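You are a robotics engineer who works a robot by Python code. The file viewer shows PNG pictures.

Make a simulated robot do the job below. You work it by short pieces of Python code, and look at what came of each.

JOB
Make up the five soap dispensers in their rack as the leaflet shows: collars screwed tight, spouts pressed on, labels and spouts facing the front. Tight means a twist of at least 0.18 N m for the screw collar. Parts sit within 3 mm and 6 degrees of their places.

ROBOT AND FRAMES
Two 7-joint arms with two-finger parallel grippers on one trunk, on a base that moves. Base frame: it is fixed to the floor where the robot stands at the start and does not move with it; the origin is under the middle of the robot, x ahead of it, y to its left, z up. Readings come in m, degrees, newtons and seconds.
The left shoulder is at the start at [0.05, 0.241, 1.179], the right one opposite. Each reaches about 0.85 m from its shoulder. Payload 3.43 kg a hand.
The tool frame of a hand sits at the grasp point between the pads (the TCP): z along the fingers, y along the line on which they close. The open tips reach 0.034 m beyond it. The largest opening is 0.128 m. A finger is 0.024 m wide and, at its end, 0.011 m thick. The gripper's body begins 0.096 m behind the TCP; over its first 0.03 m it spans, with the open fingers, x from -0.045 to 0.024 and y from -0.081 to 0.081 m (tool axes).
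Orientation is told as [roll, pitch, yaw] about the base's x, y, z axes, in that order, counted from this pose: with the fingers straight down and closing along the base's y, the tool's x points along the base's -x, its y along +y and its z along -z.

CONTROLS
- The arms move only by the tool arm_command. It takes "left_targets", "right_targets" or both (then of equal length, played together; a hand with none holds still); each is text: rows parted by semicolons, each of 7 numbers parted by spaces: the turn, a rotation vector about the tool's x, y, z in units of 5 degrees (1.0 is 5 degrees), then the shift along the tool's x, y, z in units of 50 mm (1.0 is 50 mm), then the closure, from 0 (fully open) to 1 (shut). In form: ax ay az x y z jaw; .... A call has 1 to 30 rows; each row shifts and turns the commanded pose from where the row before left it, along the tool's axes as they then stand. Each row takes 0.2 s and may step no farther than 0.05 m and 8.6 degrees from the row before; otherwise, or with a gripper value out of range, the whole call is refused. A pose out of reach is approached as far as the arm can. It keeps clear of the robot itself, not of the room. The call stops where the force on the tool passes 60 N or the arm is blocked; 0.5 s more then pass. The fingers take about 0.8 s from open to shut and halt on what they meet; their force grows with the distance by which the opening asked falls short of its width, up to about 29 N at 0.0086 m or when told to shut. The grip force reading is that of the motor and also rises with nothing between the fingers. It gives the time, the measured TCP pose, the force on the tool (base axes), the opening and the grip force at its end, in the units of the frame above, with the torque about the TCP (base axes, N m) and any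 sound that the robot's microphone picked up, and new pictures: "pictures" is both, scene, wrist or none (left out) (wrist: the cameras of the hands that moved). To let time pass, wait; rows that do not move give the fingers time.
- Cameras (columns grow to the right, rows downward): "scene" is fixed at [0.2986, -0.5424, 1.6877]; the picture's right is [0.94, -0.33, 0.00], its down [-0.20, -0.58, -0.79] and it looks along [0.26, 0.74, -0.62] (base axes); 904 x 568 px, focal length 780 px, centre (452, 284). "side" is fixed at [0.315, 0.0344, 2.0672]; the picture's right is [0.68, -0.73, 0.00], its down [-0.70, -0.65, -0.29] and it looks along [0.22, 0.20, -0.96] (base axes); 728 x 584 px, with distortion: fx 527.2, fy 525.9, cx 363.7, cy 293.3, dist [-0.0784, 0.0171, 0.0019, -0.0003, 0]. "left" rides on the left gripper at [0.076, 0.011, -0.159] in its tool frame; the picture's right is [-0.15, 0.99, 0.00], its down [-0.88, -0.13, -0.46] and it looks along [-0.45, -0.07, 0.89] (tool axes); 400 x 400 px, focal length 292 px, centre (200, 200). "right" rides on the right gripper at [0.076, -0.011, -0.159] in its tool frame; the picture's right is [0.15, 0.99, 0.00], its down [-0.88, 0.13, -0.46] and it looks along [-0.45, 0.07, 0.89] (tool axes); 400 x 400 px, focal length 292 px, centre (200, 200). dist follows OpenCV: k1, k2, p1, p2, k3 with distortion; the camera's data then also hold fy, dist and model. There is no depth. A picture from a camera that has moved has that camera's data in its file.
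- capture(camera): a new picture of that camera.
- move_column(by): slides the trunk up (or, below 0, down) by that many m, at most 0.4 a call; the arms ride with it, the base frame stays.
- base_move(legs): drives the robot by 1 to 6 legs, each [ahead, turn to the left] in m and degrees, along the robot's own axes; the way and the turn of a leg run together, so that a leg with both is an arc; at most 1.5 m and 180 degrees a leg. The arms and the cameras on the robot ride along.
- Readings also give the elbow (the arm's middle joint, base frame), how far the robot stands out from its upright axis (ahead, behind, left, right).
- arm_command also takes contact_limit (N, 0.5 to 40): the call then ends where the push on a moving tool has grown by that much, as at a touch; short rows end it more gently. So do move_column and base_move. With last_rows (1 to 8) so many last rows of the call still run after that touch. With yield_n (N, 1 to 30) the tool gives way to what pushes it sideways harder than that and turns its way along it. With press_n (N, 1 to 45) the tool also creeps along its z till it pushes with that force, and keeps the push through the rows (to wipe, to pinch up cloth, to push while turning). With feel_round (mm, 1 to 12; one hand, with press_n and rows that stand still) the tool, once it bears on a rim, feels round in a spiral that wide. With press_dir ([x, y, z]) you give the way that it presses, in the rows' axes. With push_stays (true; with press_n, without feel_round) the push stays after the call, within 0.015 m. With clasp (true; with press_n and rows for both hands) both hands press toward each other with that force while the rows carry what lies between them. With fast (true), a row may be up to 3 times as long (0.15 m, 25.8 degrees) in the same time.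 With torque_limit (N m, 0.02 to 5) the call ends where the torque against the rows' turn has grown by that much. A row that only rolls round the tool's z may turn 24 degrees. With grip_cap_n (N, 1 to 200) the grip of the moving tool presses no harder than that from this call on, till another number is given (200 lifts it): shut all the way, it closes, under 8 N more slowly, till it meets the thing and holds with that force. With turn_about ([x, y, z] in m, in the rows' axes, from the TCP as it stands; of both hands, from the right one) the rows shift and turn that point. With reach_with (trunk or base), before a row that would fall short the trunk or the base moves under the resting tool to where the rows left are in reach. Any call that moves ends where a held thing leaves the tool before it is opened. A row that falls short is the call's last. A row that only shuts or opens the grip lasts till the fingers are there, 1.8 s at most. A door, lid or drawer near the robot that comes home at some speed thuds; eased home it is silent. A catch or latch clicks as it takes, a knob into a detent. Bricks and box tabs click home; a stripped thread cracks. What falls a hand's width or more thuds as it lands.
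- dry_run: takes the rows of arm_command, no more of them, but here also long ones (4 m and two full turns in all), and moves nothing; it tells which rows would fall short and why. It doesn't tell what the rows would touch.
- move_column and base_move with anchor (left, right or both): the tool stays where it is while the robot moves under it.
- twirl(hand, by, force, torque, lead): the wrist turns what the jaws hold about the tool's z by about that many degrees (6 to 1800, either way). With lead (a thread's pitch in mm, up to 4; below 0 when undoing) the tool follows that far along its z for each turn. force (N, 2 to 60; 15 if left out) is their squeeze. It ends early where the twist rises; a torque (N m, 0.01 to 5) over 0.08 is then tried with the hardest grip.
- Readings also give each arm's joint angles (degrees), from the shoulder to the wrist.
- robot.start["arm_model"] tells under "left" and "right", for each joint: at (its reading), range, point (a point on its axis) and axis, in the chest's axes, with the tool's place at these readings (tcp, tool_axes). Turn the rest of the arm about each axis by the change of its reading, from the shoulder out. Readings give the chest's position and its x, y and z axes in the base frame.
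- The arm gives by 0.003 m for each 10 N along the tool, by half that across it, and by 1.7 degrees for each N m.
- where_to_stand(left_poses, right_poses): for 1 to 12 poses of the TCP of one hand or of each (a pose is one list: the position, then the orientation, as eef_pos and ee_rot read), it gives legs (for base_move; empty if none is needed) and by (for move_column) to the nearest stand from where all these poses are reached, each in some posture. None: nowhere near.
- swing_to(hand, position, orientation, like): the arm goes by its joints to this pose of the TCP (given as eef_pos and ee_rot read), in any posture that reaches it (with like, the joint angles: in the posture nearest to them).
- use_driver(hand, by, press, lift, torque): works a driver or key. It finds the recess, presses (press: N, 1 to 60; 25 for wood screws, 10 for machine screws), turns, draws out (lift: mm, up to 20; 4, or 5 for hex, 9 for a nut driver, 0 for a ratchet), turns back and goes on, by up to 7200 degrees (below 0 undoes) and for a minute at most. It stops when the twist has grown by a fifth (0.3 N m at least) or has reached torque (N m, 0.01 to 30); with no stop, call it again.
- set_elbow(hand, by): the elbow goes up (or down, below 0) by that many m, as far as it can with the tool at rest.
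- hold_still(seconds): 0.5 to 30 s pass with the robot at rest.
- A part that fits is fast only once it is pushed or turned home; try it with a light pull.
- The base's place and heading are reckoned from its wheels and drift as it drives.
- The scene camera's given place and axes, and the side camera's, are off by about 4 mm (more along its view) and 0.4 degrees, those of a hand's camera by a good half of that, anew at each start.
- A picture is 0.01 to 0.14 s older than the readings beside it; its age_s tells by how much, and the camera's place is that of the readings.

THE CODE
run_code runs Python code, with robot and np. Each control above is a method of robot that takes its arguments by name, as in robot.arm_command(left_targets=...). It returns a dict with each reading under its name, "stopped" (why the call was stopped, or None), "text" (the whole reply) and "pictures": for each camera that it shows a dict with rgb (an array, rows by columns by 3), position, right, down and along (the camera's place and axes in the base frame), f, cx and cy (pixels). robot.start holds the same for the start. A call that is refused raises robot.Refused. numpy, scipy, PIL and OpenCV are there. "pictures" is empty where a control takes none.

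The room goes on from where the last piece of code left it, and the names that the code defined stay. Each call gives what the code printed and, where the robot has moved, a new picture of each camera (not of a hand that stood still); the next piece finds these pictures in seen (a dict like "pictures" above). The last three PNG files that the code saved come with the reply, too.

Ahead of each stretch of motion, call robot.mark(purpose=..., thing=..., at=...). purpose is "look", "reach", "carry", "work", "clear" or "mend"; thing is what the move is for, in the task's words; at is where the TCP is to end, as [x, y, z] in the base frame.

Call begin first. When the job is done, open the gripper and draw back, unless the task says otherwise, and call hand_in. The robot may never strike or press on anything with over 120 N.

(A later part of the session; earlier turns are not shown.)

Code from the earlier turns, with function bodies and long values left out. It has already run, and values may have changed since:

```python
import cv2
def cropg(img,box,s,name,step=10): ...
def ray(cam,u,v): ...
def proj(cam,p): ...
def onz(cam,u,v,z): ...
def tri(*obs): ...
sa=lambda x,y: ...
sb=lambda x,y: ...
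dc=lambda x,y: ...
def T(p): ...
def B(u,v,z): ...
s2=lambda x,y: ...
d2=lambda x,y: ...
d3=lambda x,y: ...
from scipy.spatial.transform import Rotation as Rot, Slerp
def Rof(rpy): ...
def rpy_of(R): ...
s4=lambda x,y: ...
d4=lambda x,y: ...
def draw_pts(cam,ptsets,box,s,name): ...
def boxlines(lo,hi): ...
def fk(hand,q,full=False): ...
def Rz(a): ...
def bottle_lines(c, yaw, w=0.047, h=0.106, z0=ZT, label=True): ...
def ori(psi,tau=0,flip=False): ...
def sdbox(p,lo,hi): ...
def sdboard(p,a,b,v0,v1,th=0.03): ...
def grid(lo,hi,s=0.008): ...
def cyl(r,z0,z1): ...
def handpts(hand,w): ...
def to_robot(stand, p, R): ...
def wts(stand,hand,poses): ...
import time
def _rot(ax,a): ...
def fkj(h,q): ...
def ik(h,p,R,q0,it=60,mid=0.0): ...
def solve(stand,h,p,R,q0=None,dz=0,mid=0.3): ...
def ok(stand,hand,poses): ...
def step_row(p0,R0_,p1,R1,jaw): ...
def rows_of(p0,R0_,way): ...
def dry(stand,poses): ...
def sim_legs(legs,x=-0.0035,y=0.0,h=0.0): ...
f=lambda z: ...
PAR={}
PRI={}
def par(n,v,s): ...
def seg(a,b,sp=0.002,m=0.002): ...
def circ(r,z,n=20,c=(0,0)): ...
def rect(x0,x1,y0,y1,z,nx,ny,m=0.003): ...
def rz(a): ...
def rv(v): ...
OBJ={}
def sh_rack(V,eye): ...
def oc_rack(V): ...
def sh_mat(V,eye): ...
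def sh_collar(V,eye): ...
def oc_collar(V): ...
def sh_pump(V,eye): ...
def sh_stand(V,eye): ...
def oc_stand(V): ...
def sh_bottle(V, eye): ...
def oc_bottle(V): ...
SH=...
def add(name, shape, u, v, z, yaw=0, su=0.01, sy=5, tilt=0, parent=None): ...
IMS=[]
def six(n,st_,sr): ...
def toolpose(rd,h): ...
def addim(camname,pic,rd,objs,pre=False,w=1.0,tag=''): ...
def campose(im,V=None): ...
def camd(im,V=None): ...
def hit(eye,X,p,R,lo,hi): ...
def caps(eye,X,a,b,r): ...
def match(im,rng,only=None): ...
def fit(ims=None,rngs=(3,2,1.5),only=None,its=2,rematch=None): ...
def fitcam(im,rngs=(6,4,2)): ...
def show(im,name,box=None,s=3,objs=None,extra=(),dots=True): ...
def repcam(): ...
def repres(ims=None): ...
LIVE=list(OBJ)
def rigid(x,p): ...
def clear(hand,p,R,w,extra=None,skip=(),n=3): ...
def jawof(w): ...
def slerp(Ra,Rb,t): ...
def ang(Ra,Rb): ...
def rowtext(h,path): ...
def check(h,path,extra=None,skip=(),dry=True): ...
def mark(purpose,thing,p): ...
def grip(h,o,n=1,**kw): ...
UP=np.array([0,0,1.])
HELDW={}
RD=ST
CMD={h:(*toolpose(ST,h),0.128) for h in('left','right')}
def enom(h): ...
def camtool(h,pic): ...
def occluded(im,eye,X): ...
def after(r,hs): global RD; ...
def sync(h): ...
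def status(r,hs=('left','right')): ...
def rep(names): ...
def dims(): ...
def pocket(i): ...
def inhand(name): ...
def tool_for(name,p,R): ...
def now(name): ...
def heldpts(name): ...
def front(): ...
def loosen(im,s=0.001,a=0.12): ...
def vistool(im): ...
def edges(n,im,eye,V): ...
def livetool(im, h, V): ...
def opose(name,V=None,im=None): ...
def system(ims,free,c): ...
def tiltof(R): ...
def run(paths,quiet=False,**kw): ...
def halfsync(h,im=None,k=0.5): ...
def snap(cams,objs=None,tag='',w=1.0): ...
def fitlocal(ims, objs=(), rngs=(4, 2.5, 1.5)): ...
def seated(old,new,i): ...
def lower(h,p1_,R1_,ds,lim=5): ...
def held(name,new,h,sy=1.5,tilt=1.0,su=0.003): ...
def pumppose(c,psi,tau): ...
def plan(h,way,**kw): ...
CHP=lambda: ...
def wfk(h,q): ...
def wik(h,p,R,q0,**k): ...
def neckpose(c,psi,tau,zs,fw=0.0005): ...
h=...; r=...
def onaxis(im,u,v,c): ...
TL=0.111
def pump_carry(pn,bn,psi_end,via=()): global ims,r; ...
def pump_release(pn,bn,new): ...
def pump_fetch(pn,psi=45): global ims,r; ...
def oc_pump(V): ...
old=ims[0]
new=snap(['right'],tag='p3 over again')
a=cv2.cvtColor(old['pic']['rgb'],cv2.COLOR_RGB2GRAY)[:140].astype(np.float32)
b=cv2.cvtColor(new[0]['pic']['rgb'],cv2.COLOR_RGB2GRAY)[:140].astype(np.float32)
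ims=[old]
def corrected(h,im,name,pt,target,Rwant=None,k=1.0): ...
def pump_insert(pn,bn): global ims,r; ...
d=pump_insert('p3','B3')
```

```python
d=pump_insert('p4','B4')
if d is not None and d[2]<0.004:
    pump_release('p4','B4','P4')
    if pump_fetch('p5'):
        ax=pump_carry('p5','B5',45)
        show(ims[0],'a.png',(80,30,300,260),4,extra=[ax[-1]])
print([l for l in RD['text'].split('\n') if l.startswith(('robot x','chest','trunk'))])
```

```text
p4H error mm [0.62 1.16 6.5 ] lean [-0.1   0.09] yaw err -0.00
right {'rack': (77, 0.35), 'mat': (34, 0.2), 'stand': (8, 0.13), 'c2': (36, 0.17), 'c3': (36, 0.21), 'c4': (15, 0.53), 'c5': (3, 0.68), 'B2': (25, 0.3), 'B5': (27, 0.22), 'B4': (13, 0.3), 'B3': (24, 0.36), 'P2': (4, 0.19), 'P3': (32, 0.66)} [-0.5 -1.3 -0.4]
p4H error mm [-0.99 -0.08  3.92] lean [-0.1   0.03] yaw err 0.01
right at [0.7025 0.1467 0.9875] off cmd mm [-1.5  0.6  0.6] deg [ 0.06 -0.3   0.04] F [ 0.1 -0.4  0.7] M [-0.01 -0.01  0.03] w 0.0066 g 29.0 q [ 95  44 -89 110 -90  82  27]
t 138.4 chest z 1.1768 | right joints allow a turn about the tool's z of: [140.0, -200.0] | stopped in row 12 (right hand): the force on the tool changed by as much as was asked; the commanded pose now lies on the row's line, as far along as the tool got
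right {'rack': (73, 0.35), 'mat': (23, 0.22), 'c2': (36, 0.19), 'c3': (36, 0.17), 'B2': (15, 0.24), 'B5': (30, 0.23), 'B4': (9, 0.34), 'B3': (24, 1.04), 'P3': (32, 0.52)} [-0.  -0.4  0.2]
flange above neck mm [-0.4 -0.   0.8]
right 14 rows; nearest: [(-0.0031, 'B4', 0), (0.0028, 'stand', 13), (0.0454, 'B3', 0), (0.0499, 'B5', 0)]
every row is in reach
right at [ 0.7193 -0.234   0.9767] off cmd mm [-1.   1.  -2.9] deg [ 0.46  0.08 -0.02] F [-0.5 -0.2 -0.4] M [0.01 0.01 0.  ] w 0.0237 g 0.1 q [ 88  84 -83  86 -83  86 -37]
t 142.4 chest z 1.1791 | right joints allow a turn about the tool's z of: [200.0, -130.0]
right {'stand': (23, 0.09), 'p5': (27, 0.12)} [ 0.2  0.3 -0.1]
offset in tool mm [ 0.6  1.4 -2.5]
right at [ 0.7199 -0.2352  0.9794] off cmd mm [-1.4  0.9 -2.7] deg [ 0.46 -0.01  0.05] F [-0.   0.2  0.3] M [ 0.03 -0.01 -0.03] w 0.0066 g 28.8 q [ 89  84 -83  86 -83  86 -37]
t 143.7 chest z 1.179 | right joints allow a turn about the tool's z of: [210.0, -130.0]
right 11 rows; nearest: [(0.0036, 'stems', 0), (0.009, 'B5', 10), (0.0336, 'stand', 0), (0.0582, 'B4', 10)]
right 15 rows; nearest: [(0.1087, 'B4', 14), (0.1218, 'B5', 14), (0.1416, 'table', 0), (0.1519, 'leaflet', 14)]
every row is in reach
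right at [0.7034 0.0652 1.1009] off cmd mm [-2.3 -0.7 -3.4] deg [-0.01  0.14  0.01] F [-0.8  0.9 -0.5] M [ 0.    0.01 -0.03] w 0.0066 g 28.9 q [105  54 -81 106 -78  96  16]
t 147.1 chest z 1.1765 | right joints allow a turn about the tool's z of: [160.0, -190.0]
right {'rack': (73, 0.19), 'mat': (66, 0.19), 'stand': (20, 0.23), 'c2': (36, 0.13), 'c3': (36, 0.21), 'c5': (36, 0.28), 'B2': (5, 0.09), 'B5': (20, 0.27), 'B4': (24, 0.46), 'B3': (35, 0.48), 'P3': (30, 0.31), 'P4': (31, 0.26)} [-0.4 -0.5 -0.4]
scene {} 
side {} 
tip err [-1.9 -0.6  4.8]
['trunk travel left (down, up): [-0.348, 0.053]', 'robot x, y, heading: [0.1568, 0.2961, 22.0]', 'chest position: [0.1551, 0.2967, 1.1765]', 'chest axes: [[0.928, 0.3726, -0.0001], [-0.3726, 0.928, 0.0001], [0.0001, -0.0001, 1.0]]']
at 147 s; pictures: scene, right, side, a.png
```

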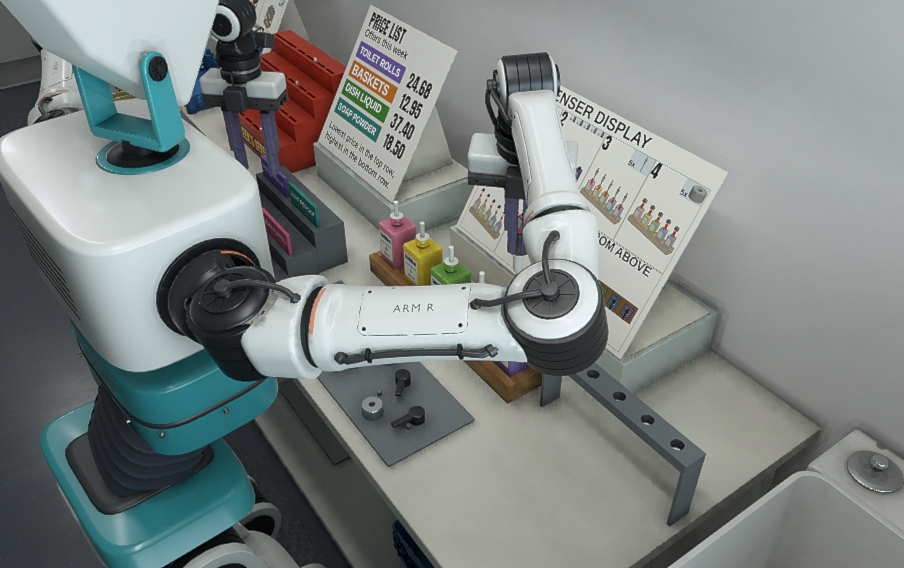

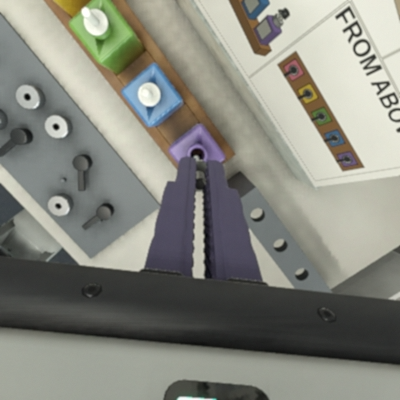

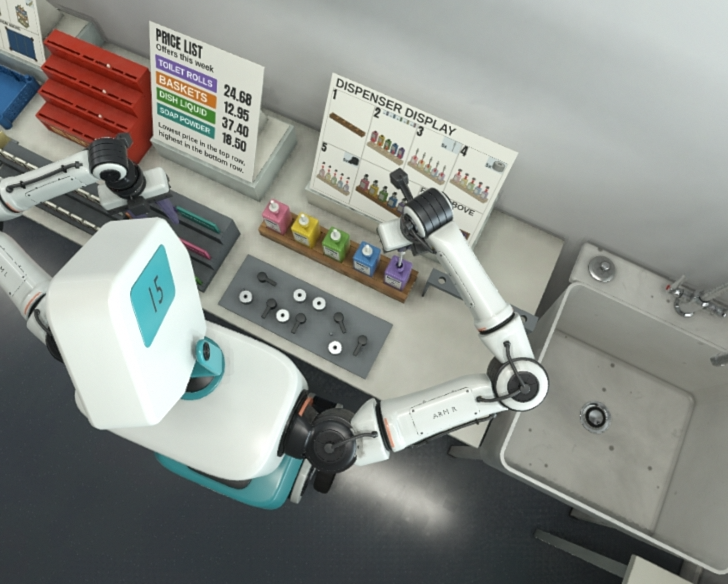

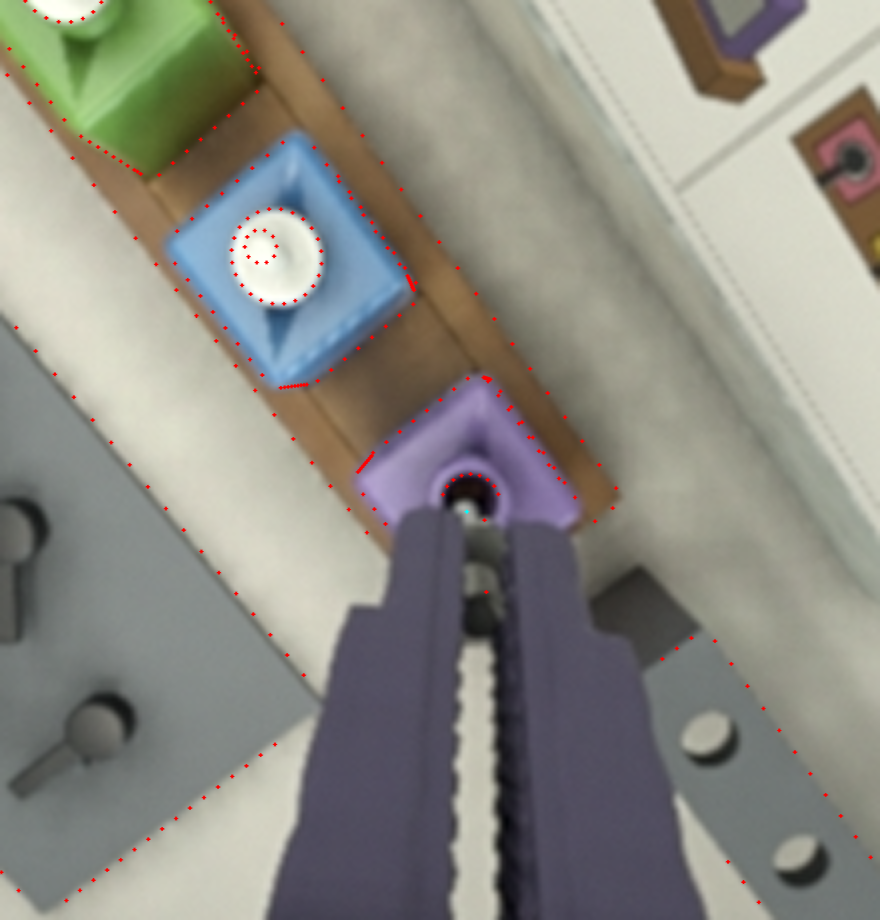

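```python
d=pump_insert('p5','B5')
def collarpose(c,a): return np.array(c)+UP*0.018,ori(a,0,True)
for cn,a in(('c5',45),('c5',90),('c3',45),('c2',45)):
    pc,Rc_=collarpose(opose(cn)[0],a)
    for i in (4,):
        way=[(CMD['right'][0]+UP*0.06,CMD['right'][1],0.6),(np.array([0.62,pc[1],1.0]),Rc_,0.6),(pc+UP*0.04,Rc_,0.6),(pc,Rc_,0.6),(pc+UP*0.04,Rc_,0.6),(np.array([0.62,pc[1],1.03]),Rc_,0.6),(pocket(2)+UP*0.17,Rc_,0.6),(pocket(2)+UP*0.11,Rc_,0.6)]
        print(cn,a,robot.dry_run(right_targets=rows_of(*CMD['right'][:2],way))['text'])
for cn,a in(('c1',45),('c1',-60),('c4',0),('c4',-60)):
    pc,Rc_=collarpose(opose(cn)[0],a)
    way=[(np.array([0.56,0.42,1.02]),Rc_,0.6),(pc+UP*0.04,Rc_,0.6),(pc,Rc_,0.6),(pc+UP*0.04,Rc_,0.6),(np.array([0.62,pc[1],1.03]),Rc_,0.6),(pocket(1)+UP*0.17,Rc_,0.6),(pocket(1)+UP*0.11,Rc_,0.6)]
    print(cn,a,robot.dry_run(left_targets=rows_of(*CMD['left'][:2],way))['text'])
```

```text
p5H error mm [-1.93 -0.4   2.85] lean [-0.01  0.12] yaw err -0.00
right {'rack': (60, 0.26), 'mat': (43, 0.25), 'stand': (16, 0.05), 'c2': (7, 0.21), 'c3': (36, 0.15), 'c5': (36, 0.46), 'B5': (10, 0.37), 'B4': (24, 0.41), 'B3': (26, 0.52), 'P3': (8, 0.64), 'P4': (33, 0.71)} [-0.1 -1.  -0.7]
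p5H error mm [-0.16 -0.09  8.04] lean [-0.29 -0.31] yaw err -0.00
right at [0.7067 0.0673 0.9867] off cmd mm [-0.2  1.   0.3] deg [ 0.07 -0.07 -0.08] F [ 0.4 -0.3  0. ] M [0.04 0.02 0.01] w 0.0066 g 29.1 q [ 92  58 -86 113 -89  84  16]
t 151.7 chest z 1.1764 | right joints allow a turn about the tool's z of: [150.0, -180.0] | stopped in row 12 (right hand): the force on the tool changed by as much as was asked; the commanded pose now lies on the row's line, as far along as the tool got
right {'rack': (57, 0.2), 'mat': (27, 0.22), 'stand': (11, 0.07), 'c3': (21, 0.27), 'c5': (23, 0.22), 'B5': (8, 0.68), 'B4': (26, 0.6), 'B3': (16, 0.5), 'P4': (31, 0.36)} [-0.7  0.   0.7]
flange above neck mm [0.4 1.  0.9]
c5 45 every row is in reach
c5 90 every row is in reach
c3 45 every row is in reach
c2 45 every row is in reach
c1 45 every row is in reach
c1 -60 left hand would fall short: row 6, 7 (row 6: joint 7 at its end (1 is at the shoulder); short by 0.037 m and 1.0 degrees; another posture of the arm reaches the last pose; with reach_with the robot looks for a place from which the rows are in reach)
c4 0 every row is in reach
c4 -60 left hand would fall short: row 6, 7 (row 6: joint 7 at its end (1 is at the shoulder); short by 0.025 m and 0.0 degrees; another posture of the arm reaches the last pose; with reach_with the robot looks for a place from which the rows are in reach)
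at 152 s; pictures: scene, right, side
```

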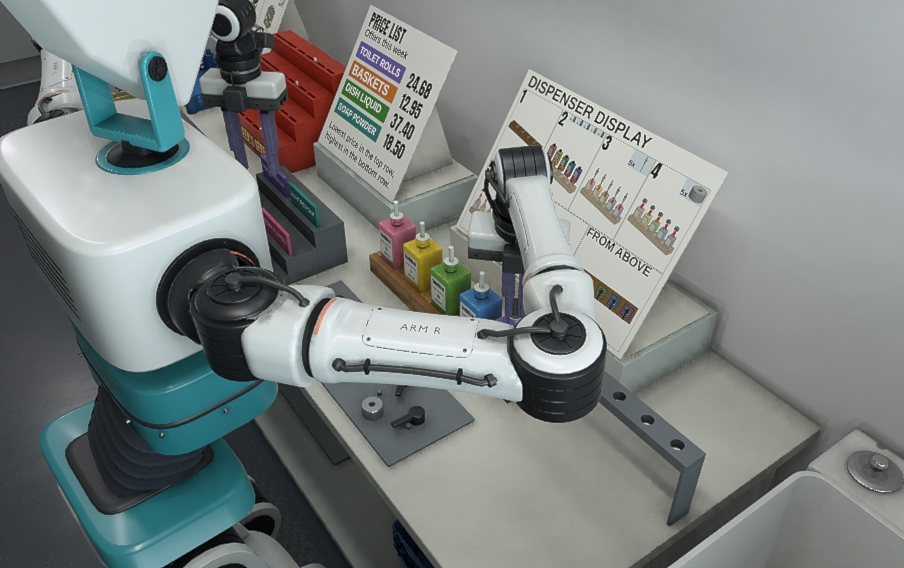

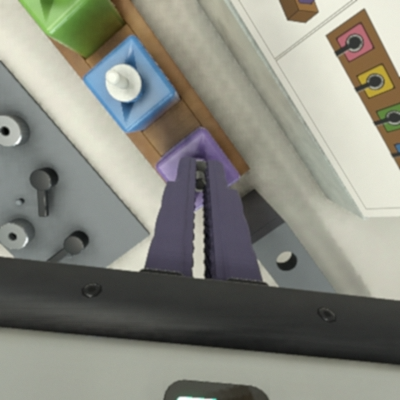

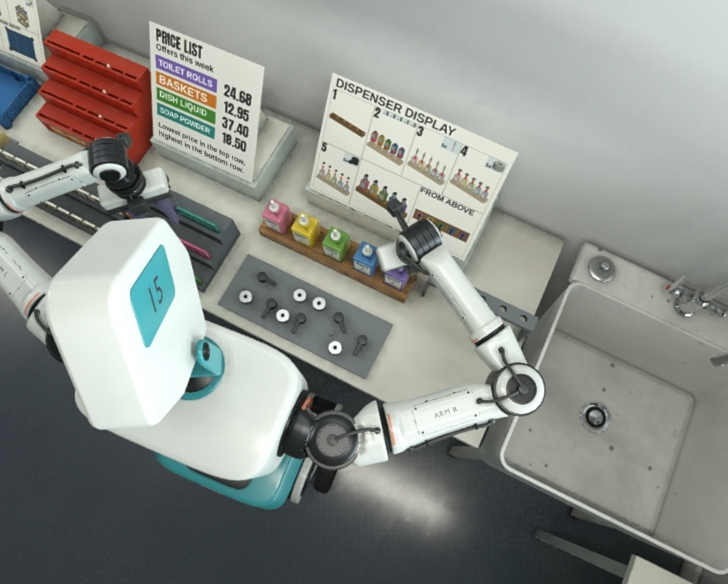

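```python
def sh_spout(V,eye):
    a=np.linspace(0.7,2*np.pi-0.7,22);R=V['pR'];w=V['pw'];z=-V['pD'];L=V['pL']
    C=(np.stack([R*np.cos(a),R*np.sin(a),0*a],1),np.stack([-np.sin(a),np.cos(a),0*a],1))
    E=[(C[0][i:i+1],C[1][i:i+1],0) for i in range(len(a))]
    # nozzle: silhouette of a bar
    for s in(1,-1):
        zz=z-(V['pT'] if s*eye[1]>w else 0);E.append((*seg((R+0.004,s*w,zz),(L,s*w,zz),9,0.002),0))
    zz=z-(V['pT'] if eye[0]>L else 0);E.append((*seg((L,-w,zz),(L,w,zz),3,0.002),0))
    return E
SH['spout']=(sh_spout,lambda V:[((-.009,-.009,-.02),(.009,.009,-.002))],['pR','pw','pD','pL','pT'])
for k,v,s in[('pR',0.0115,.001),('pw',0.0042,.001),('pD',0.003,.002),('pL',0.042,.003),('pT',0.006,.002),('zs',0.843,.003)]:par(k,v,s)
cL0=camd(IMS[4]);cS=camd(IMS[0]);cD=camd(IMS[1])
spx={'s1':((129,346),(184,378)),'s2':((165,454),(134,510)),'s3':((284,512),(254,571)),'s4':((435,506),(459,569)),'s5':((529,600),(501,659))}
for n,(a,b) in spx.items():
    A=onz(cD,230+a[0]/4,190+a[1]/4,0.843);Bb=onz(cD,230+b[0]/4,190+b[1]/4,0.838);dd=Bb-A
    add(n,'spout',A[0],A[1],['zs'],np.degrees(np.arctan2(dd[1],dd[0])),su=0.004,sy=8);print(n,A,np.linalg.norm(dd[:2]))
SP=list(spx)
for m in IMS:m['objs']+=SP
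LIVE+=SP
fit(rngs=(3,2),only=SP)
PEGS=[onz(cS,250+518/4,220+686/4,0.828),onz(cS,250+633/4,220+820/4,0.828),onz(cL0,840/3,410/3,0.828)];print(PEGS)
pump_release('p5','B5','P5')
h='right';pc,Rc_=collarpose(opose('c5')[0],45);p0,R0h=CMD[h][:2]
path=plan(h,[(p0+UP*0.05,R0h,None),(np.array([0.62,0.10,1.02]),Rc_,0.046),(pc+[0.015,0,0.065],Rc_,None),(pc+UP*0.035,Rc_,None)],blend=[0.02,0.05,0.02])
if check(h,path):
    mark('reach','collar',pc);r=run({h:path})
    ims=snap([h,'scene','side'],tag='pre c5');fitlocal(ims,['P1','P2','P3','P4','P5','B1','B2','B3','B4','B5']);rep(['P5','B5']+SP)
    show(ims[0],'a.png',(0,0,400,290),3);show(ims[1],'b.png',(280,180,560,450),4)
```

```text
s1 [0.5672 0.3688 0.843 ] 0.039240756899596385
s2 [0.517  0.3143 0.843 ] 0.03829478661330849
s3 [0.5179 0.2323 0.843 ] 0.039267839792830904
s4 [0.5623 0.1531 0.843 ] 0.04042880120222164
s5 [0.5365 0.0766 0.843 ] 0.038293558238243826
[array([0.5201, 0.1548, 0.828 ]), array([0.5198, 0.0727, 0.828 ]), array([0.5188, 0.3986, 0.828 ])]
right 10 rows; nearest: [(-0.0019, 'B5', 0), (0.0418, 'table', 9), (0.0429, 'B4', 0), (0.0556, 'stand', 0)]
every row is in reach
right at [0.4903 0.1291 0.8952] off cmd mm [-0.9  3.4 -0.6] deg [ 0.23 -0.06 -0.1 ] F [-1.3  0.7  0.4] M [-0.    0.02 -0.01] w 0.0454 g 0.0 q [  85   43  -98  144 -102   86   62]
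t 155.0 chest z 1.1781 | right joints allow a turn about the tool's z of: [110.0, -230.0]
right {'mat': (48, 0.23), 'c3': (6, 0.78), 'c5': (36, 0.2), 's3': (25, 1.06), 's4': (42, 0.59), 's5': (21, 0.65)} [ 0.2 -0.8  0.3]
scene {'P1': (10, 0.14)} 
side {'B1': (55, 0.2), 'B2': (57, 0.2), 'B5': (55, 0.17), 'B4': (56, 0.16), 'B3': (57, 0.17), 'P1': (29, 0.12), 'P2': (29, 0.11), 'P3': (31, 0.13), 'P4': (31, 0.13), 'P5': (31, 0.1)} 
P5        [0.7092 0.07   0.9486] yaw 0.0 sd mm [0.44, 0.41, 0.0] 
B5        [0.7091 0.0701 0.9466] yaw 179.6 sd mm [0.47, 0.37, 0.0] 
s1        [0.5678 0.3708 0.843 ] yaw -94.6 sd mm [0.09, 0.09, 0.0] 
s2        [0.5185 0.3153 0.843 ] yaw 179.1 sd mm [0.12, 0.13, 0.0] 
s3        [0.5187 0.233  0.843 ] yaw -181.1 sd mm [0.09, 0.09, 0.0] 
s4        [0.5615 0.153  0.843 ] yaw -133.6 sd mm [0.07, 0.08, 0.0] 
s5        [0.5373 0.0759 0.843 ] yaw -182.8 sd mm [0.08, 0.08, 0.0]
at 155 s; pictures: scene, right, side, a.png, b.png
```

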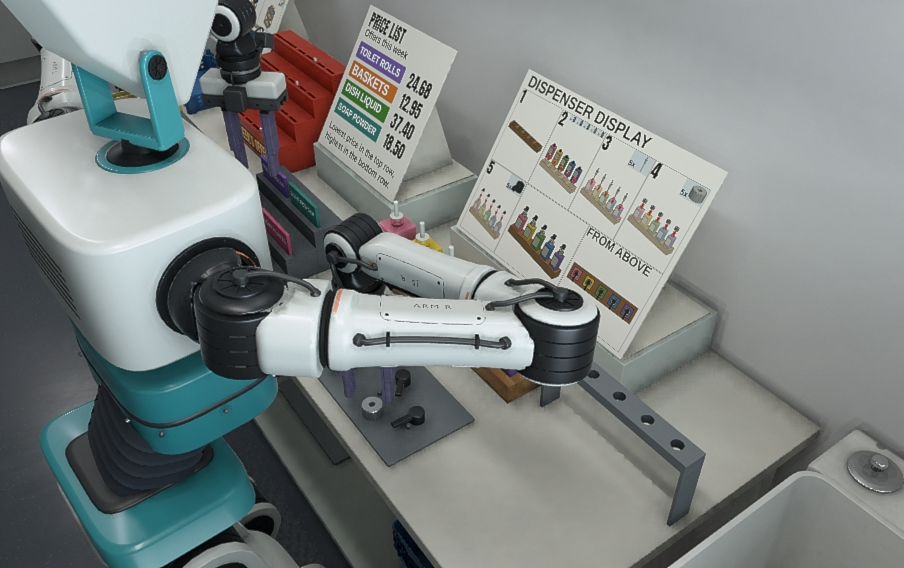

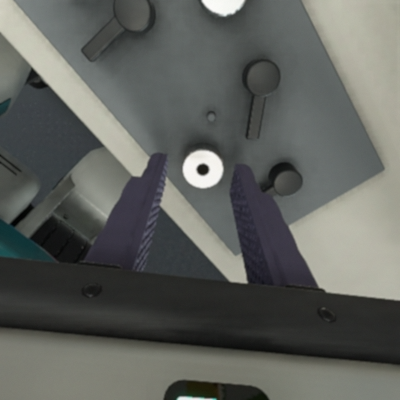

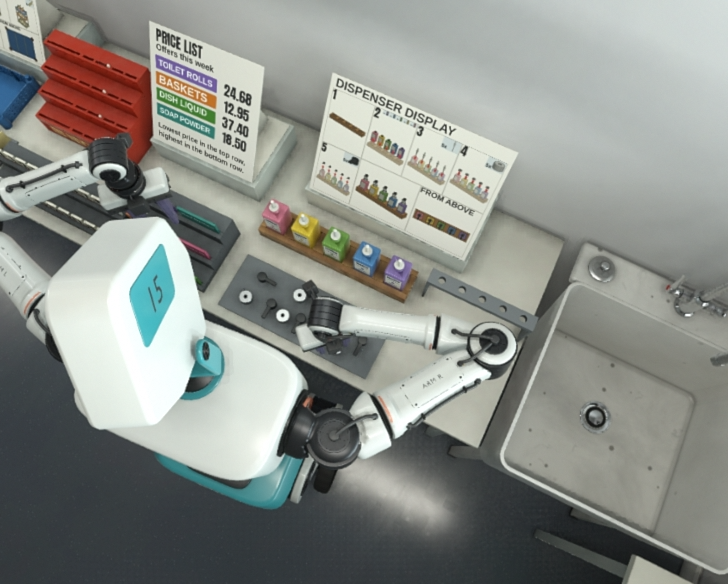

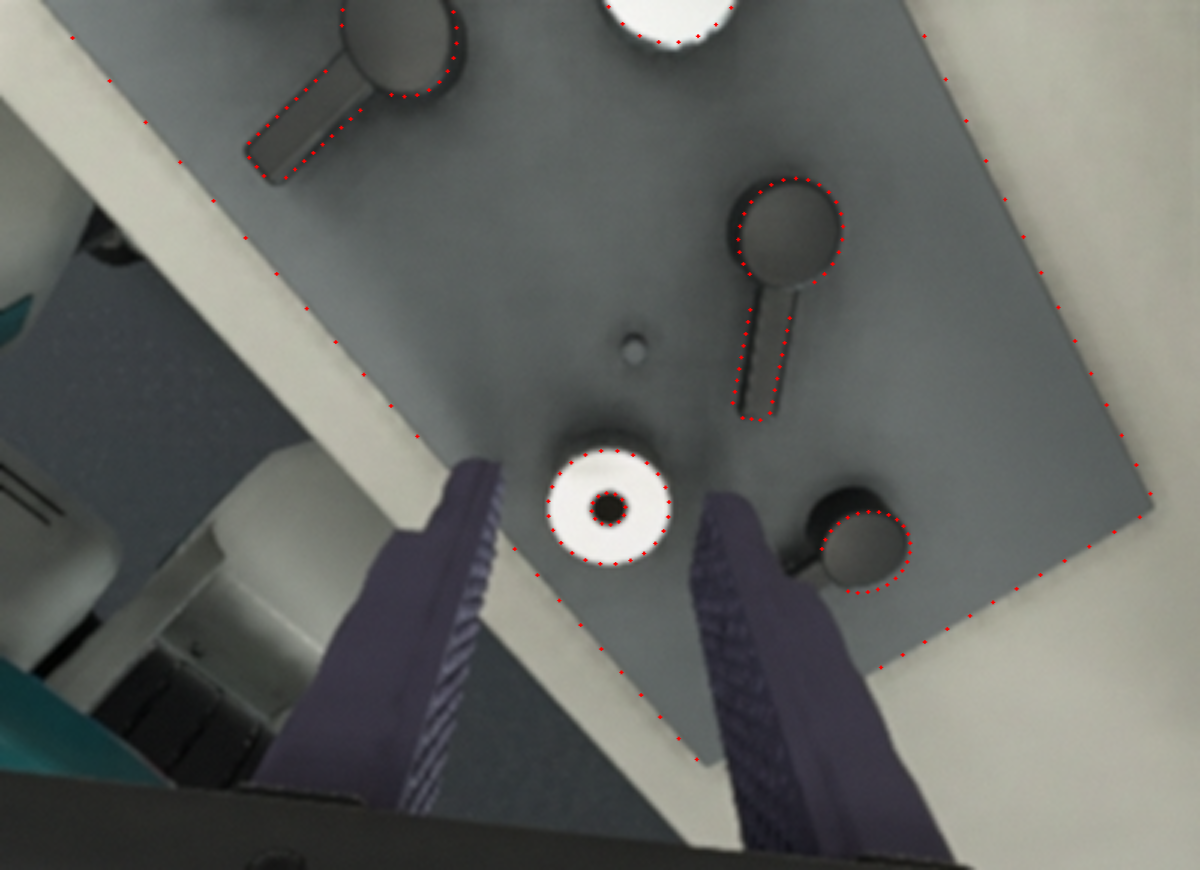

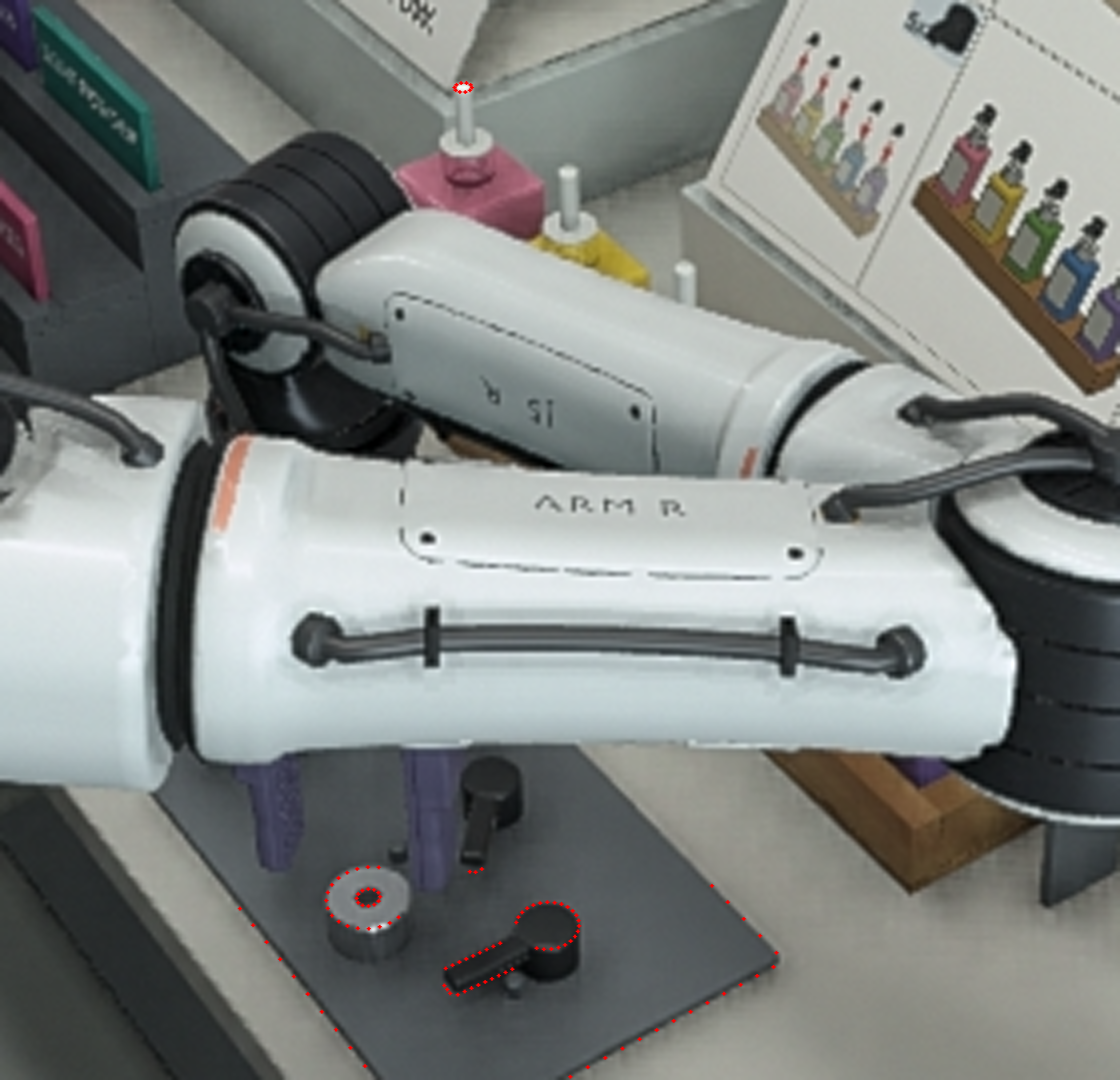

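```python
WOBJ={'spout':0.15}
_match0=match
def match(im,rng,only=None):
    _match0(im,rng,only)
    for n,m in im['m'].items():
        if (not only or n in only):m['w']=m['w']*WOBJ.get(OBJ[n]['shape'],1)
def centre_on(h,name,want,tolx=0.0007,toly=0.0015,tolz=0.0015,tag=''):
    # look; nudge once or twice if the thing is not where it should be in the tool's frame
    global ims,r
    for it in range(3):
        ims=snap([h],tag='at '+name);fitlocal(ims,[name] if OBJ[name]['shape']=='collar' else [])
        p,R=livetool(ims[0],h,PAR);e=R.T@(opose(name)[0]-p)-want;print('offset in tool mm',(e*1e3).round(2),'lean',tiltof(R))
        if (abs(e[0])<tolx and abs(e[1])<toly and abs(e[2])<tolz) or it==2:return e
        if np.abs(e).max()>0.006:return None
        r=run({h:[(CMD[h][0]+R@e,CMD[h][1],CMD[h][2])]},quiet=True)
CW=np.array([0,0,0.018])
fitlocal(ims[:1],['c5']);halfsync(h,ims[0],0.5);pc,Rc_=collarpose(opose('c5')[0],45)
r=run({h:plan(h,[(pc,Rc_,None)],v=0.014)})
e=centre_on(h,'c5',CW)
if e is not None:
    r=grip(h,0.018);held('c5','c5H',h,sy=0,tilt=0.2);HELDW[h]=0.031
    PRI['c5H.z']=(PAR['c5H.z'],0.0005)
    ims=snap([h],tag='grip c5');fitlocal(ims,['c5H']);print(inhand('c5H')[0]);show(ims[0],'a.png',(100,100,300,270),5)
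```

```text
right {'mat': (48, 0.07), 'c3': (7, 0.64), 'c5': (36, 0.17), 's3': (22, 0.67), 's4': (39, 0.68), 's5': (17, 0.74)} [ 0.1 -1.1 -0.3]
right at [0.4911 0.1262 0.8615] off cmd mm [-0.2  0.1  0.7] deg [ 0.27 -0.11 -0.16] F [-0.4 -0.6  0. ] M [-0.01  0.04  0.04] w 0.0454 g 0.0 q [  80   44 -102  142 -110   84   61]
t 156.3 chest z 1.1781 | right joints allow a turn about the tool's z of: [120.0, -240.0]
right {'mat': (40, 0.06), 'c5': (36, 0.14), 's3': (15, 1.0), 's4': (40, 0.92), 's5': (17, 0.84)} [ 0.7 -0.9 -0. ]
offset in tool mm [-0.93 -0.53  0.28] lean [0.15 0.3 ]
right {'mat': (42, 0.05), 'c5': (36, 0.16), 's3': (17, 0.92), 's4': (37, 0.83), 's5': (15, 0.73)} [-0.  -1.5  0.9]
offset in tool mm [-0.12  0.36  0.68] lean [0.08 0.39]
right at [0.4897 0.1262 0.8607] off cmd mm [-0.6  0.4  0.2] deg [-0.04  0.19 -0.18] F [-1.   0.3  0.1] M [ 0.02  0.05 -0.01] w 0.0313 g 28.7 q [  80   44 -102  142 -109   84   61]
t 157.6 chest z 1.1781 | right joints allow a turn about the tool's z of: [120.0, -240.0]
right {'mat': (38, 0.06), 's3': (16, 0.79), 's4': (37, 0.87), 's5': (16, 0.61), 'c5H': (28, 0.22)} [ 0.9 -0.6 -1. ]
[0.0003 0.0001 0.0179]
at 158 s; pictures: scene, right, side, a.png
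```

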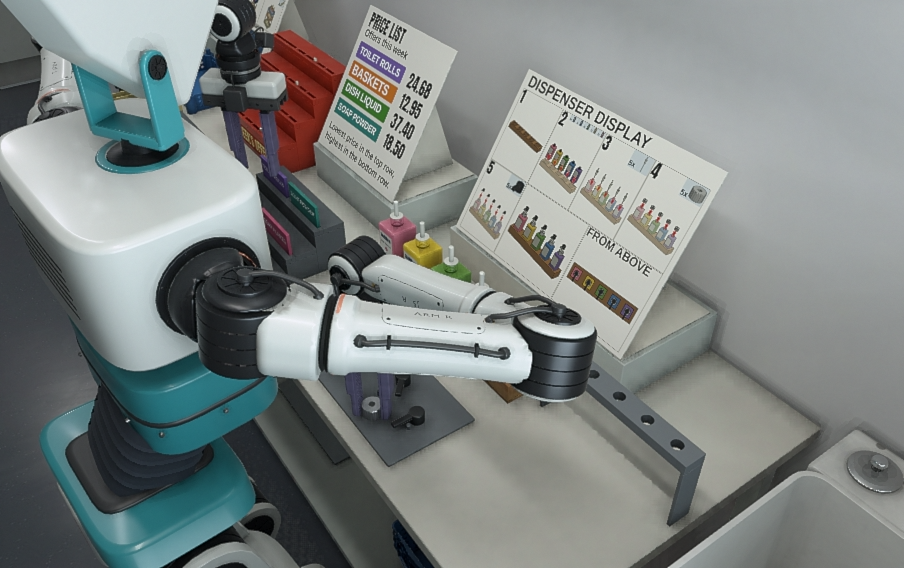

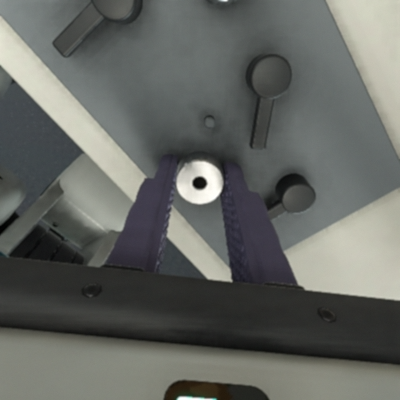

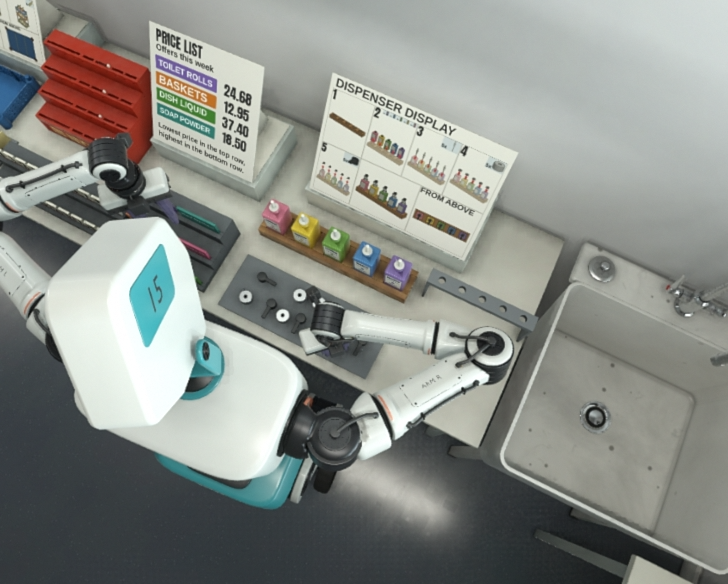

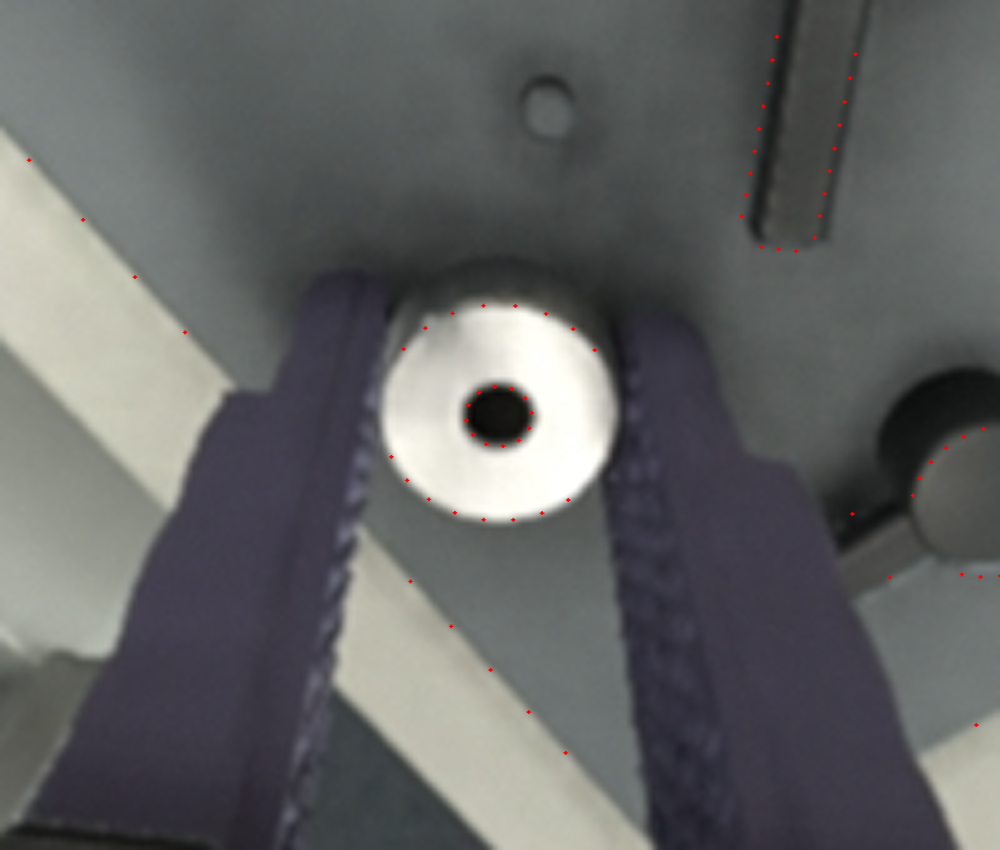

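```python
def oc_collar(V): return [((-.0135,-.0135,-.0205),(.0135,.0135,-.0045)),((-.011,-.011,-.0045),(.011,.011,-.001))]
SH['collar']=(sh_collar,oc_collar,['cR','cr'])
def stemtop(Pn): return opose(Pn)[0]+UP*PAR['sH']
def collar_carry(h,cn,i,a_end,vias):
    global ims,r
    Pn='P%d'%i;p0,R0h=CMD[h][:2];t,Q=inhand(cn+'H');tR=ori(a_end,0,True);tp=stemtop(Pn)+UP*0.0255-tR@t
    way=[(np.array(x,float),slerp(R0h,tR,f),None) for x,f in vias]+[(tp+UP*0.016,tR,None),(tp,tR,None)]
    path=plan(h,way,blend=[0.02]+[0.05]*(len(vias)-1)+[0.012])
    if not check(h,path,heldpts(cn+'H')):return False
    mark('carry','collar',tp-UP*0.04);r=run({h:path})
    ims=snap([h,'scene','side'],tag=cn+' over');fitlocal(ims,[cn+'H',Pn,'B%d'%i]);rep([Pn,'B%d'%i]);print('in hand',inhand(cn+'H')[0])
    p,R=opose(cn+'H',None,ims[0]);print('hole - stem top mm',((p-stemtop(Pn))*1e3).round(2),'lean',tiltof(R));return True
p0=CMD[h][0]
if collar_carry(h,'c5',5,120,[(p0+[0.006,0,0.04],0.0),(np.array([0.62,0.09,1.03]),0.6)]):
    show(ims[0],'a.png',(60,20,340,270),4);show(ims[2],'c.png',(330,210,450,310),7)
```

```text
right 13 rows; nearest: [(0.0043, 'B5', 12), (0.0201, 'table', 0), (0.047, 'B4', 12), (0.0664, 'stand', 12)]
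every row is in reach
right at [0.7095 0.0698 1.019 ] off cmd mm [0.2 0.2 0.2] deg [ 0.08 -0.1  -0.38] F [-0.3  0.6 -0.6] M [-0.03  0.02  0.01] w 0.0313 g 28.6 q [ 97  47 -85 101 -83  99 -59]
t 160.7 chest z 1.1757 | right joints allow a turn about the tool's z of: [230.0, -110.0]
right {'rack': (43, 0.55), 'mat': (27, 0.09), 'stand': (3, 0.1), 'B5': (19, 0.14), 'B4': (25, 0.3), 'B3': (8, 0.74), 'P4': (33, 0.3), 's5': (15, 0.4), 'P5': (12, 0.14), 'c5H': (15, 0.77)} [ 0.1 -0.5  0.4]
scene {} 
side {'B5': (42, 0.16)} 
P5        [0.7095 0.0705 0.9486] yaw -0.0 sd mm [0.29, 0.3, 0.0] 
B5        [0.7091 0.0702 0.9466] yaw 179.7 sd mm [0.31, 0.34, 0.0] 
in hand [-0.0003 -0.0001  0.0178]
hole - stem top mm [ 0.51 -0.79 25.3 ] lean [-0.24 -0.22]
at 161 s; pictures: scene, right, side, a.png, c.png
```

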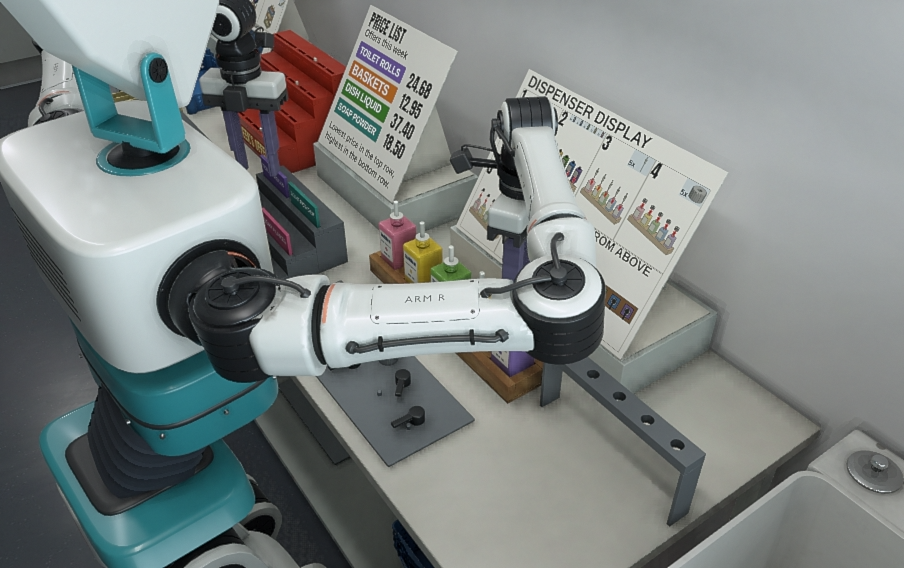

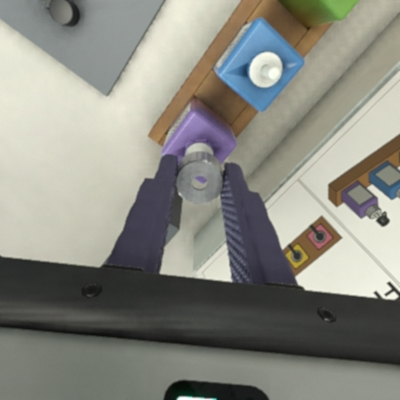

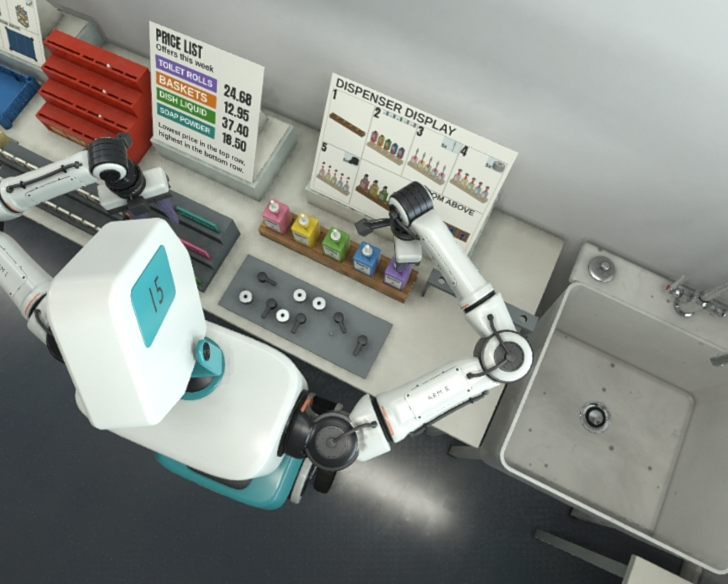

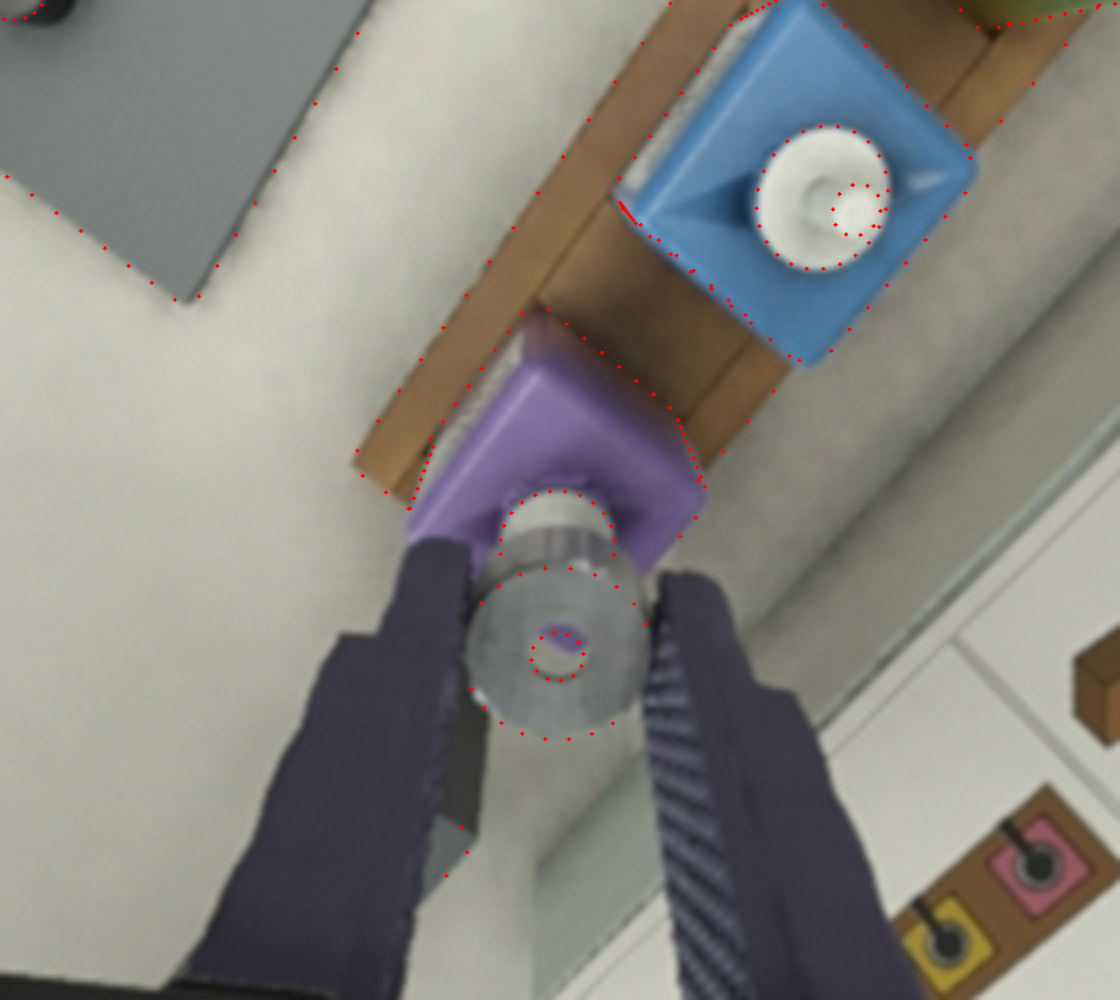

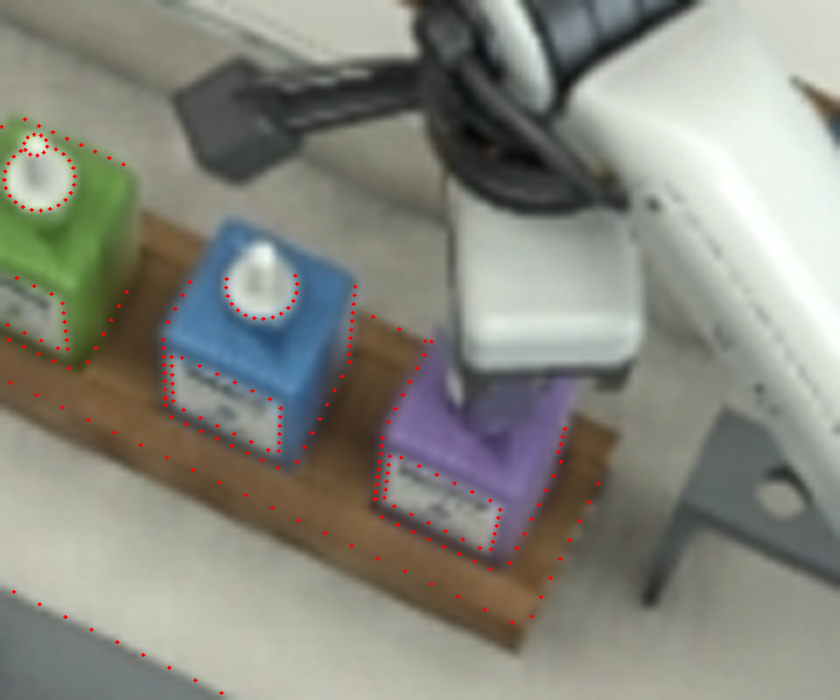

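```python
gi=[m for m in IMS if m['tag']=='grip c5'];fitlocal(gi,['c5H']);print(inhand('c5H')[0])
def collar_down(h,cn,i,k=0.6):
    global ims,r
    Pn='P%d'%i;p,R=opose(cn+'H',None,ims[0])
    p1_,R1_=corrected(h,ims[0],cn+'H',np.zeros(3),stemtop(Pn)+UP*0.021,rz(np.arctan2(R[1,0],R[0,0])),k)
    r=lower(h,p1_,R1_,(0.005,0.010,0.014,0.017,0.020,0.023,0.027,0.031,0.034,0.037,0.040,0.043,0.046),lim=3)
    ims=snap([h],tag=cn+' on');fitlocal(ims,[]);p,R=opose(cn+'H',None,ims[0]);d=p-opose(Pn)[0];print('collar top - flange mm',(d*1e3).round(2),'lean',tiltof(R));return d
d=collar_down(h,'c5',5);show(ims[0],'a.png',(100,100,300,270),5)
```

```text
right {'mat': (38, 0.06), 's3': (16, 0.79), 's4': (37, 0.87), 's5': (16, 0.61), 'c5H': (28, 0.22)} [ 0.9 -0.6 -1. ]
[0.0003 0.0001 0.0179]
c5H error mm [ 0.35 -0.12  4.26] lean [-0.24 -0.23] yaw err -0.00
right at [0.708  0.0679 0.9955] off cmd mm [-1.1 -1.9 -0. ] deg [ 0.01  0.02 -0.13] F [ 0.3 -0.4 -0.2] M [-0.   -0.01  0.01] w 0.0313 g 29.1 q [ 95  47 -86 102 -85  97 -59]
t 162.6 chest z 1.1757 | right joints allow a turn about the tool's z of: [230.0, -110.0] | stopped in row 7 (right hand): the force on the tool changed by as much as was asked; the commanded pose now lies on the row's line, as far along as the tool got
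right {'rack': (47, 0.66), 'mat': (26, 0.12), 'stand': (5, 0.13), 'B5': (16, 0.22), 'B4': (29, 0.44), 'B3': (6, 1.0), 'P4': (33, 0.28), 's5': (13, 0.38), 'P5': (7, 0.98)} [ 0.7  0.2 -0.2]
collar top - flange mm [-0.36 -2.1  29.49] lean [-0.01  0.01]
at 163 s; pictures: scene, right, side, a.png
```

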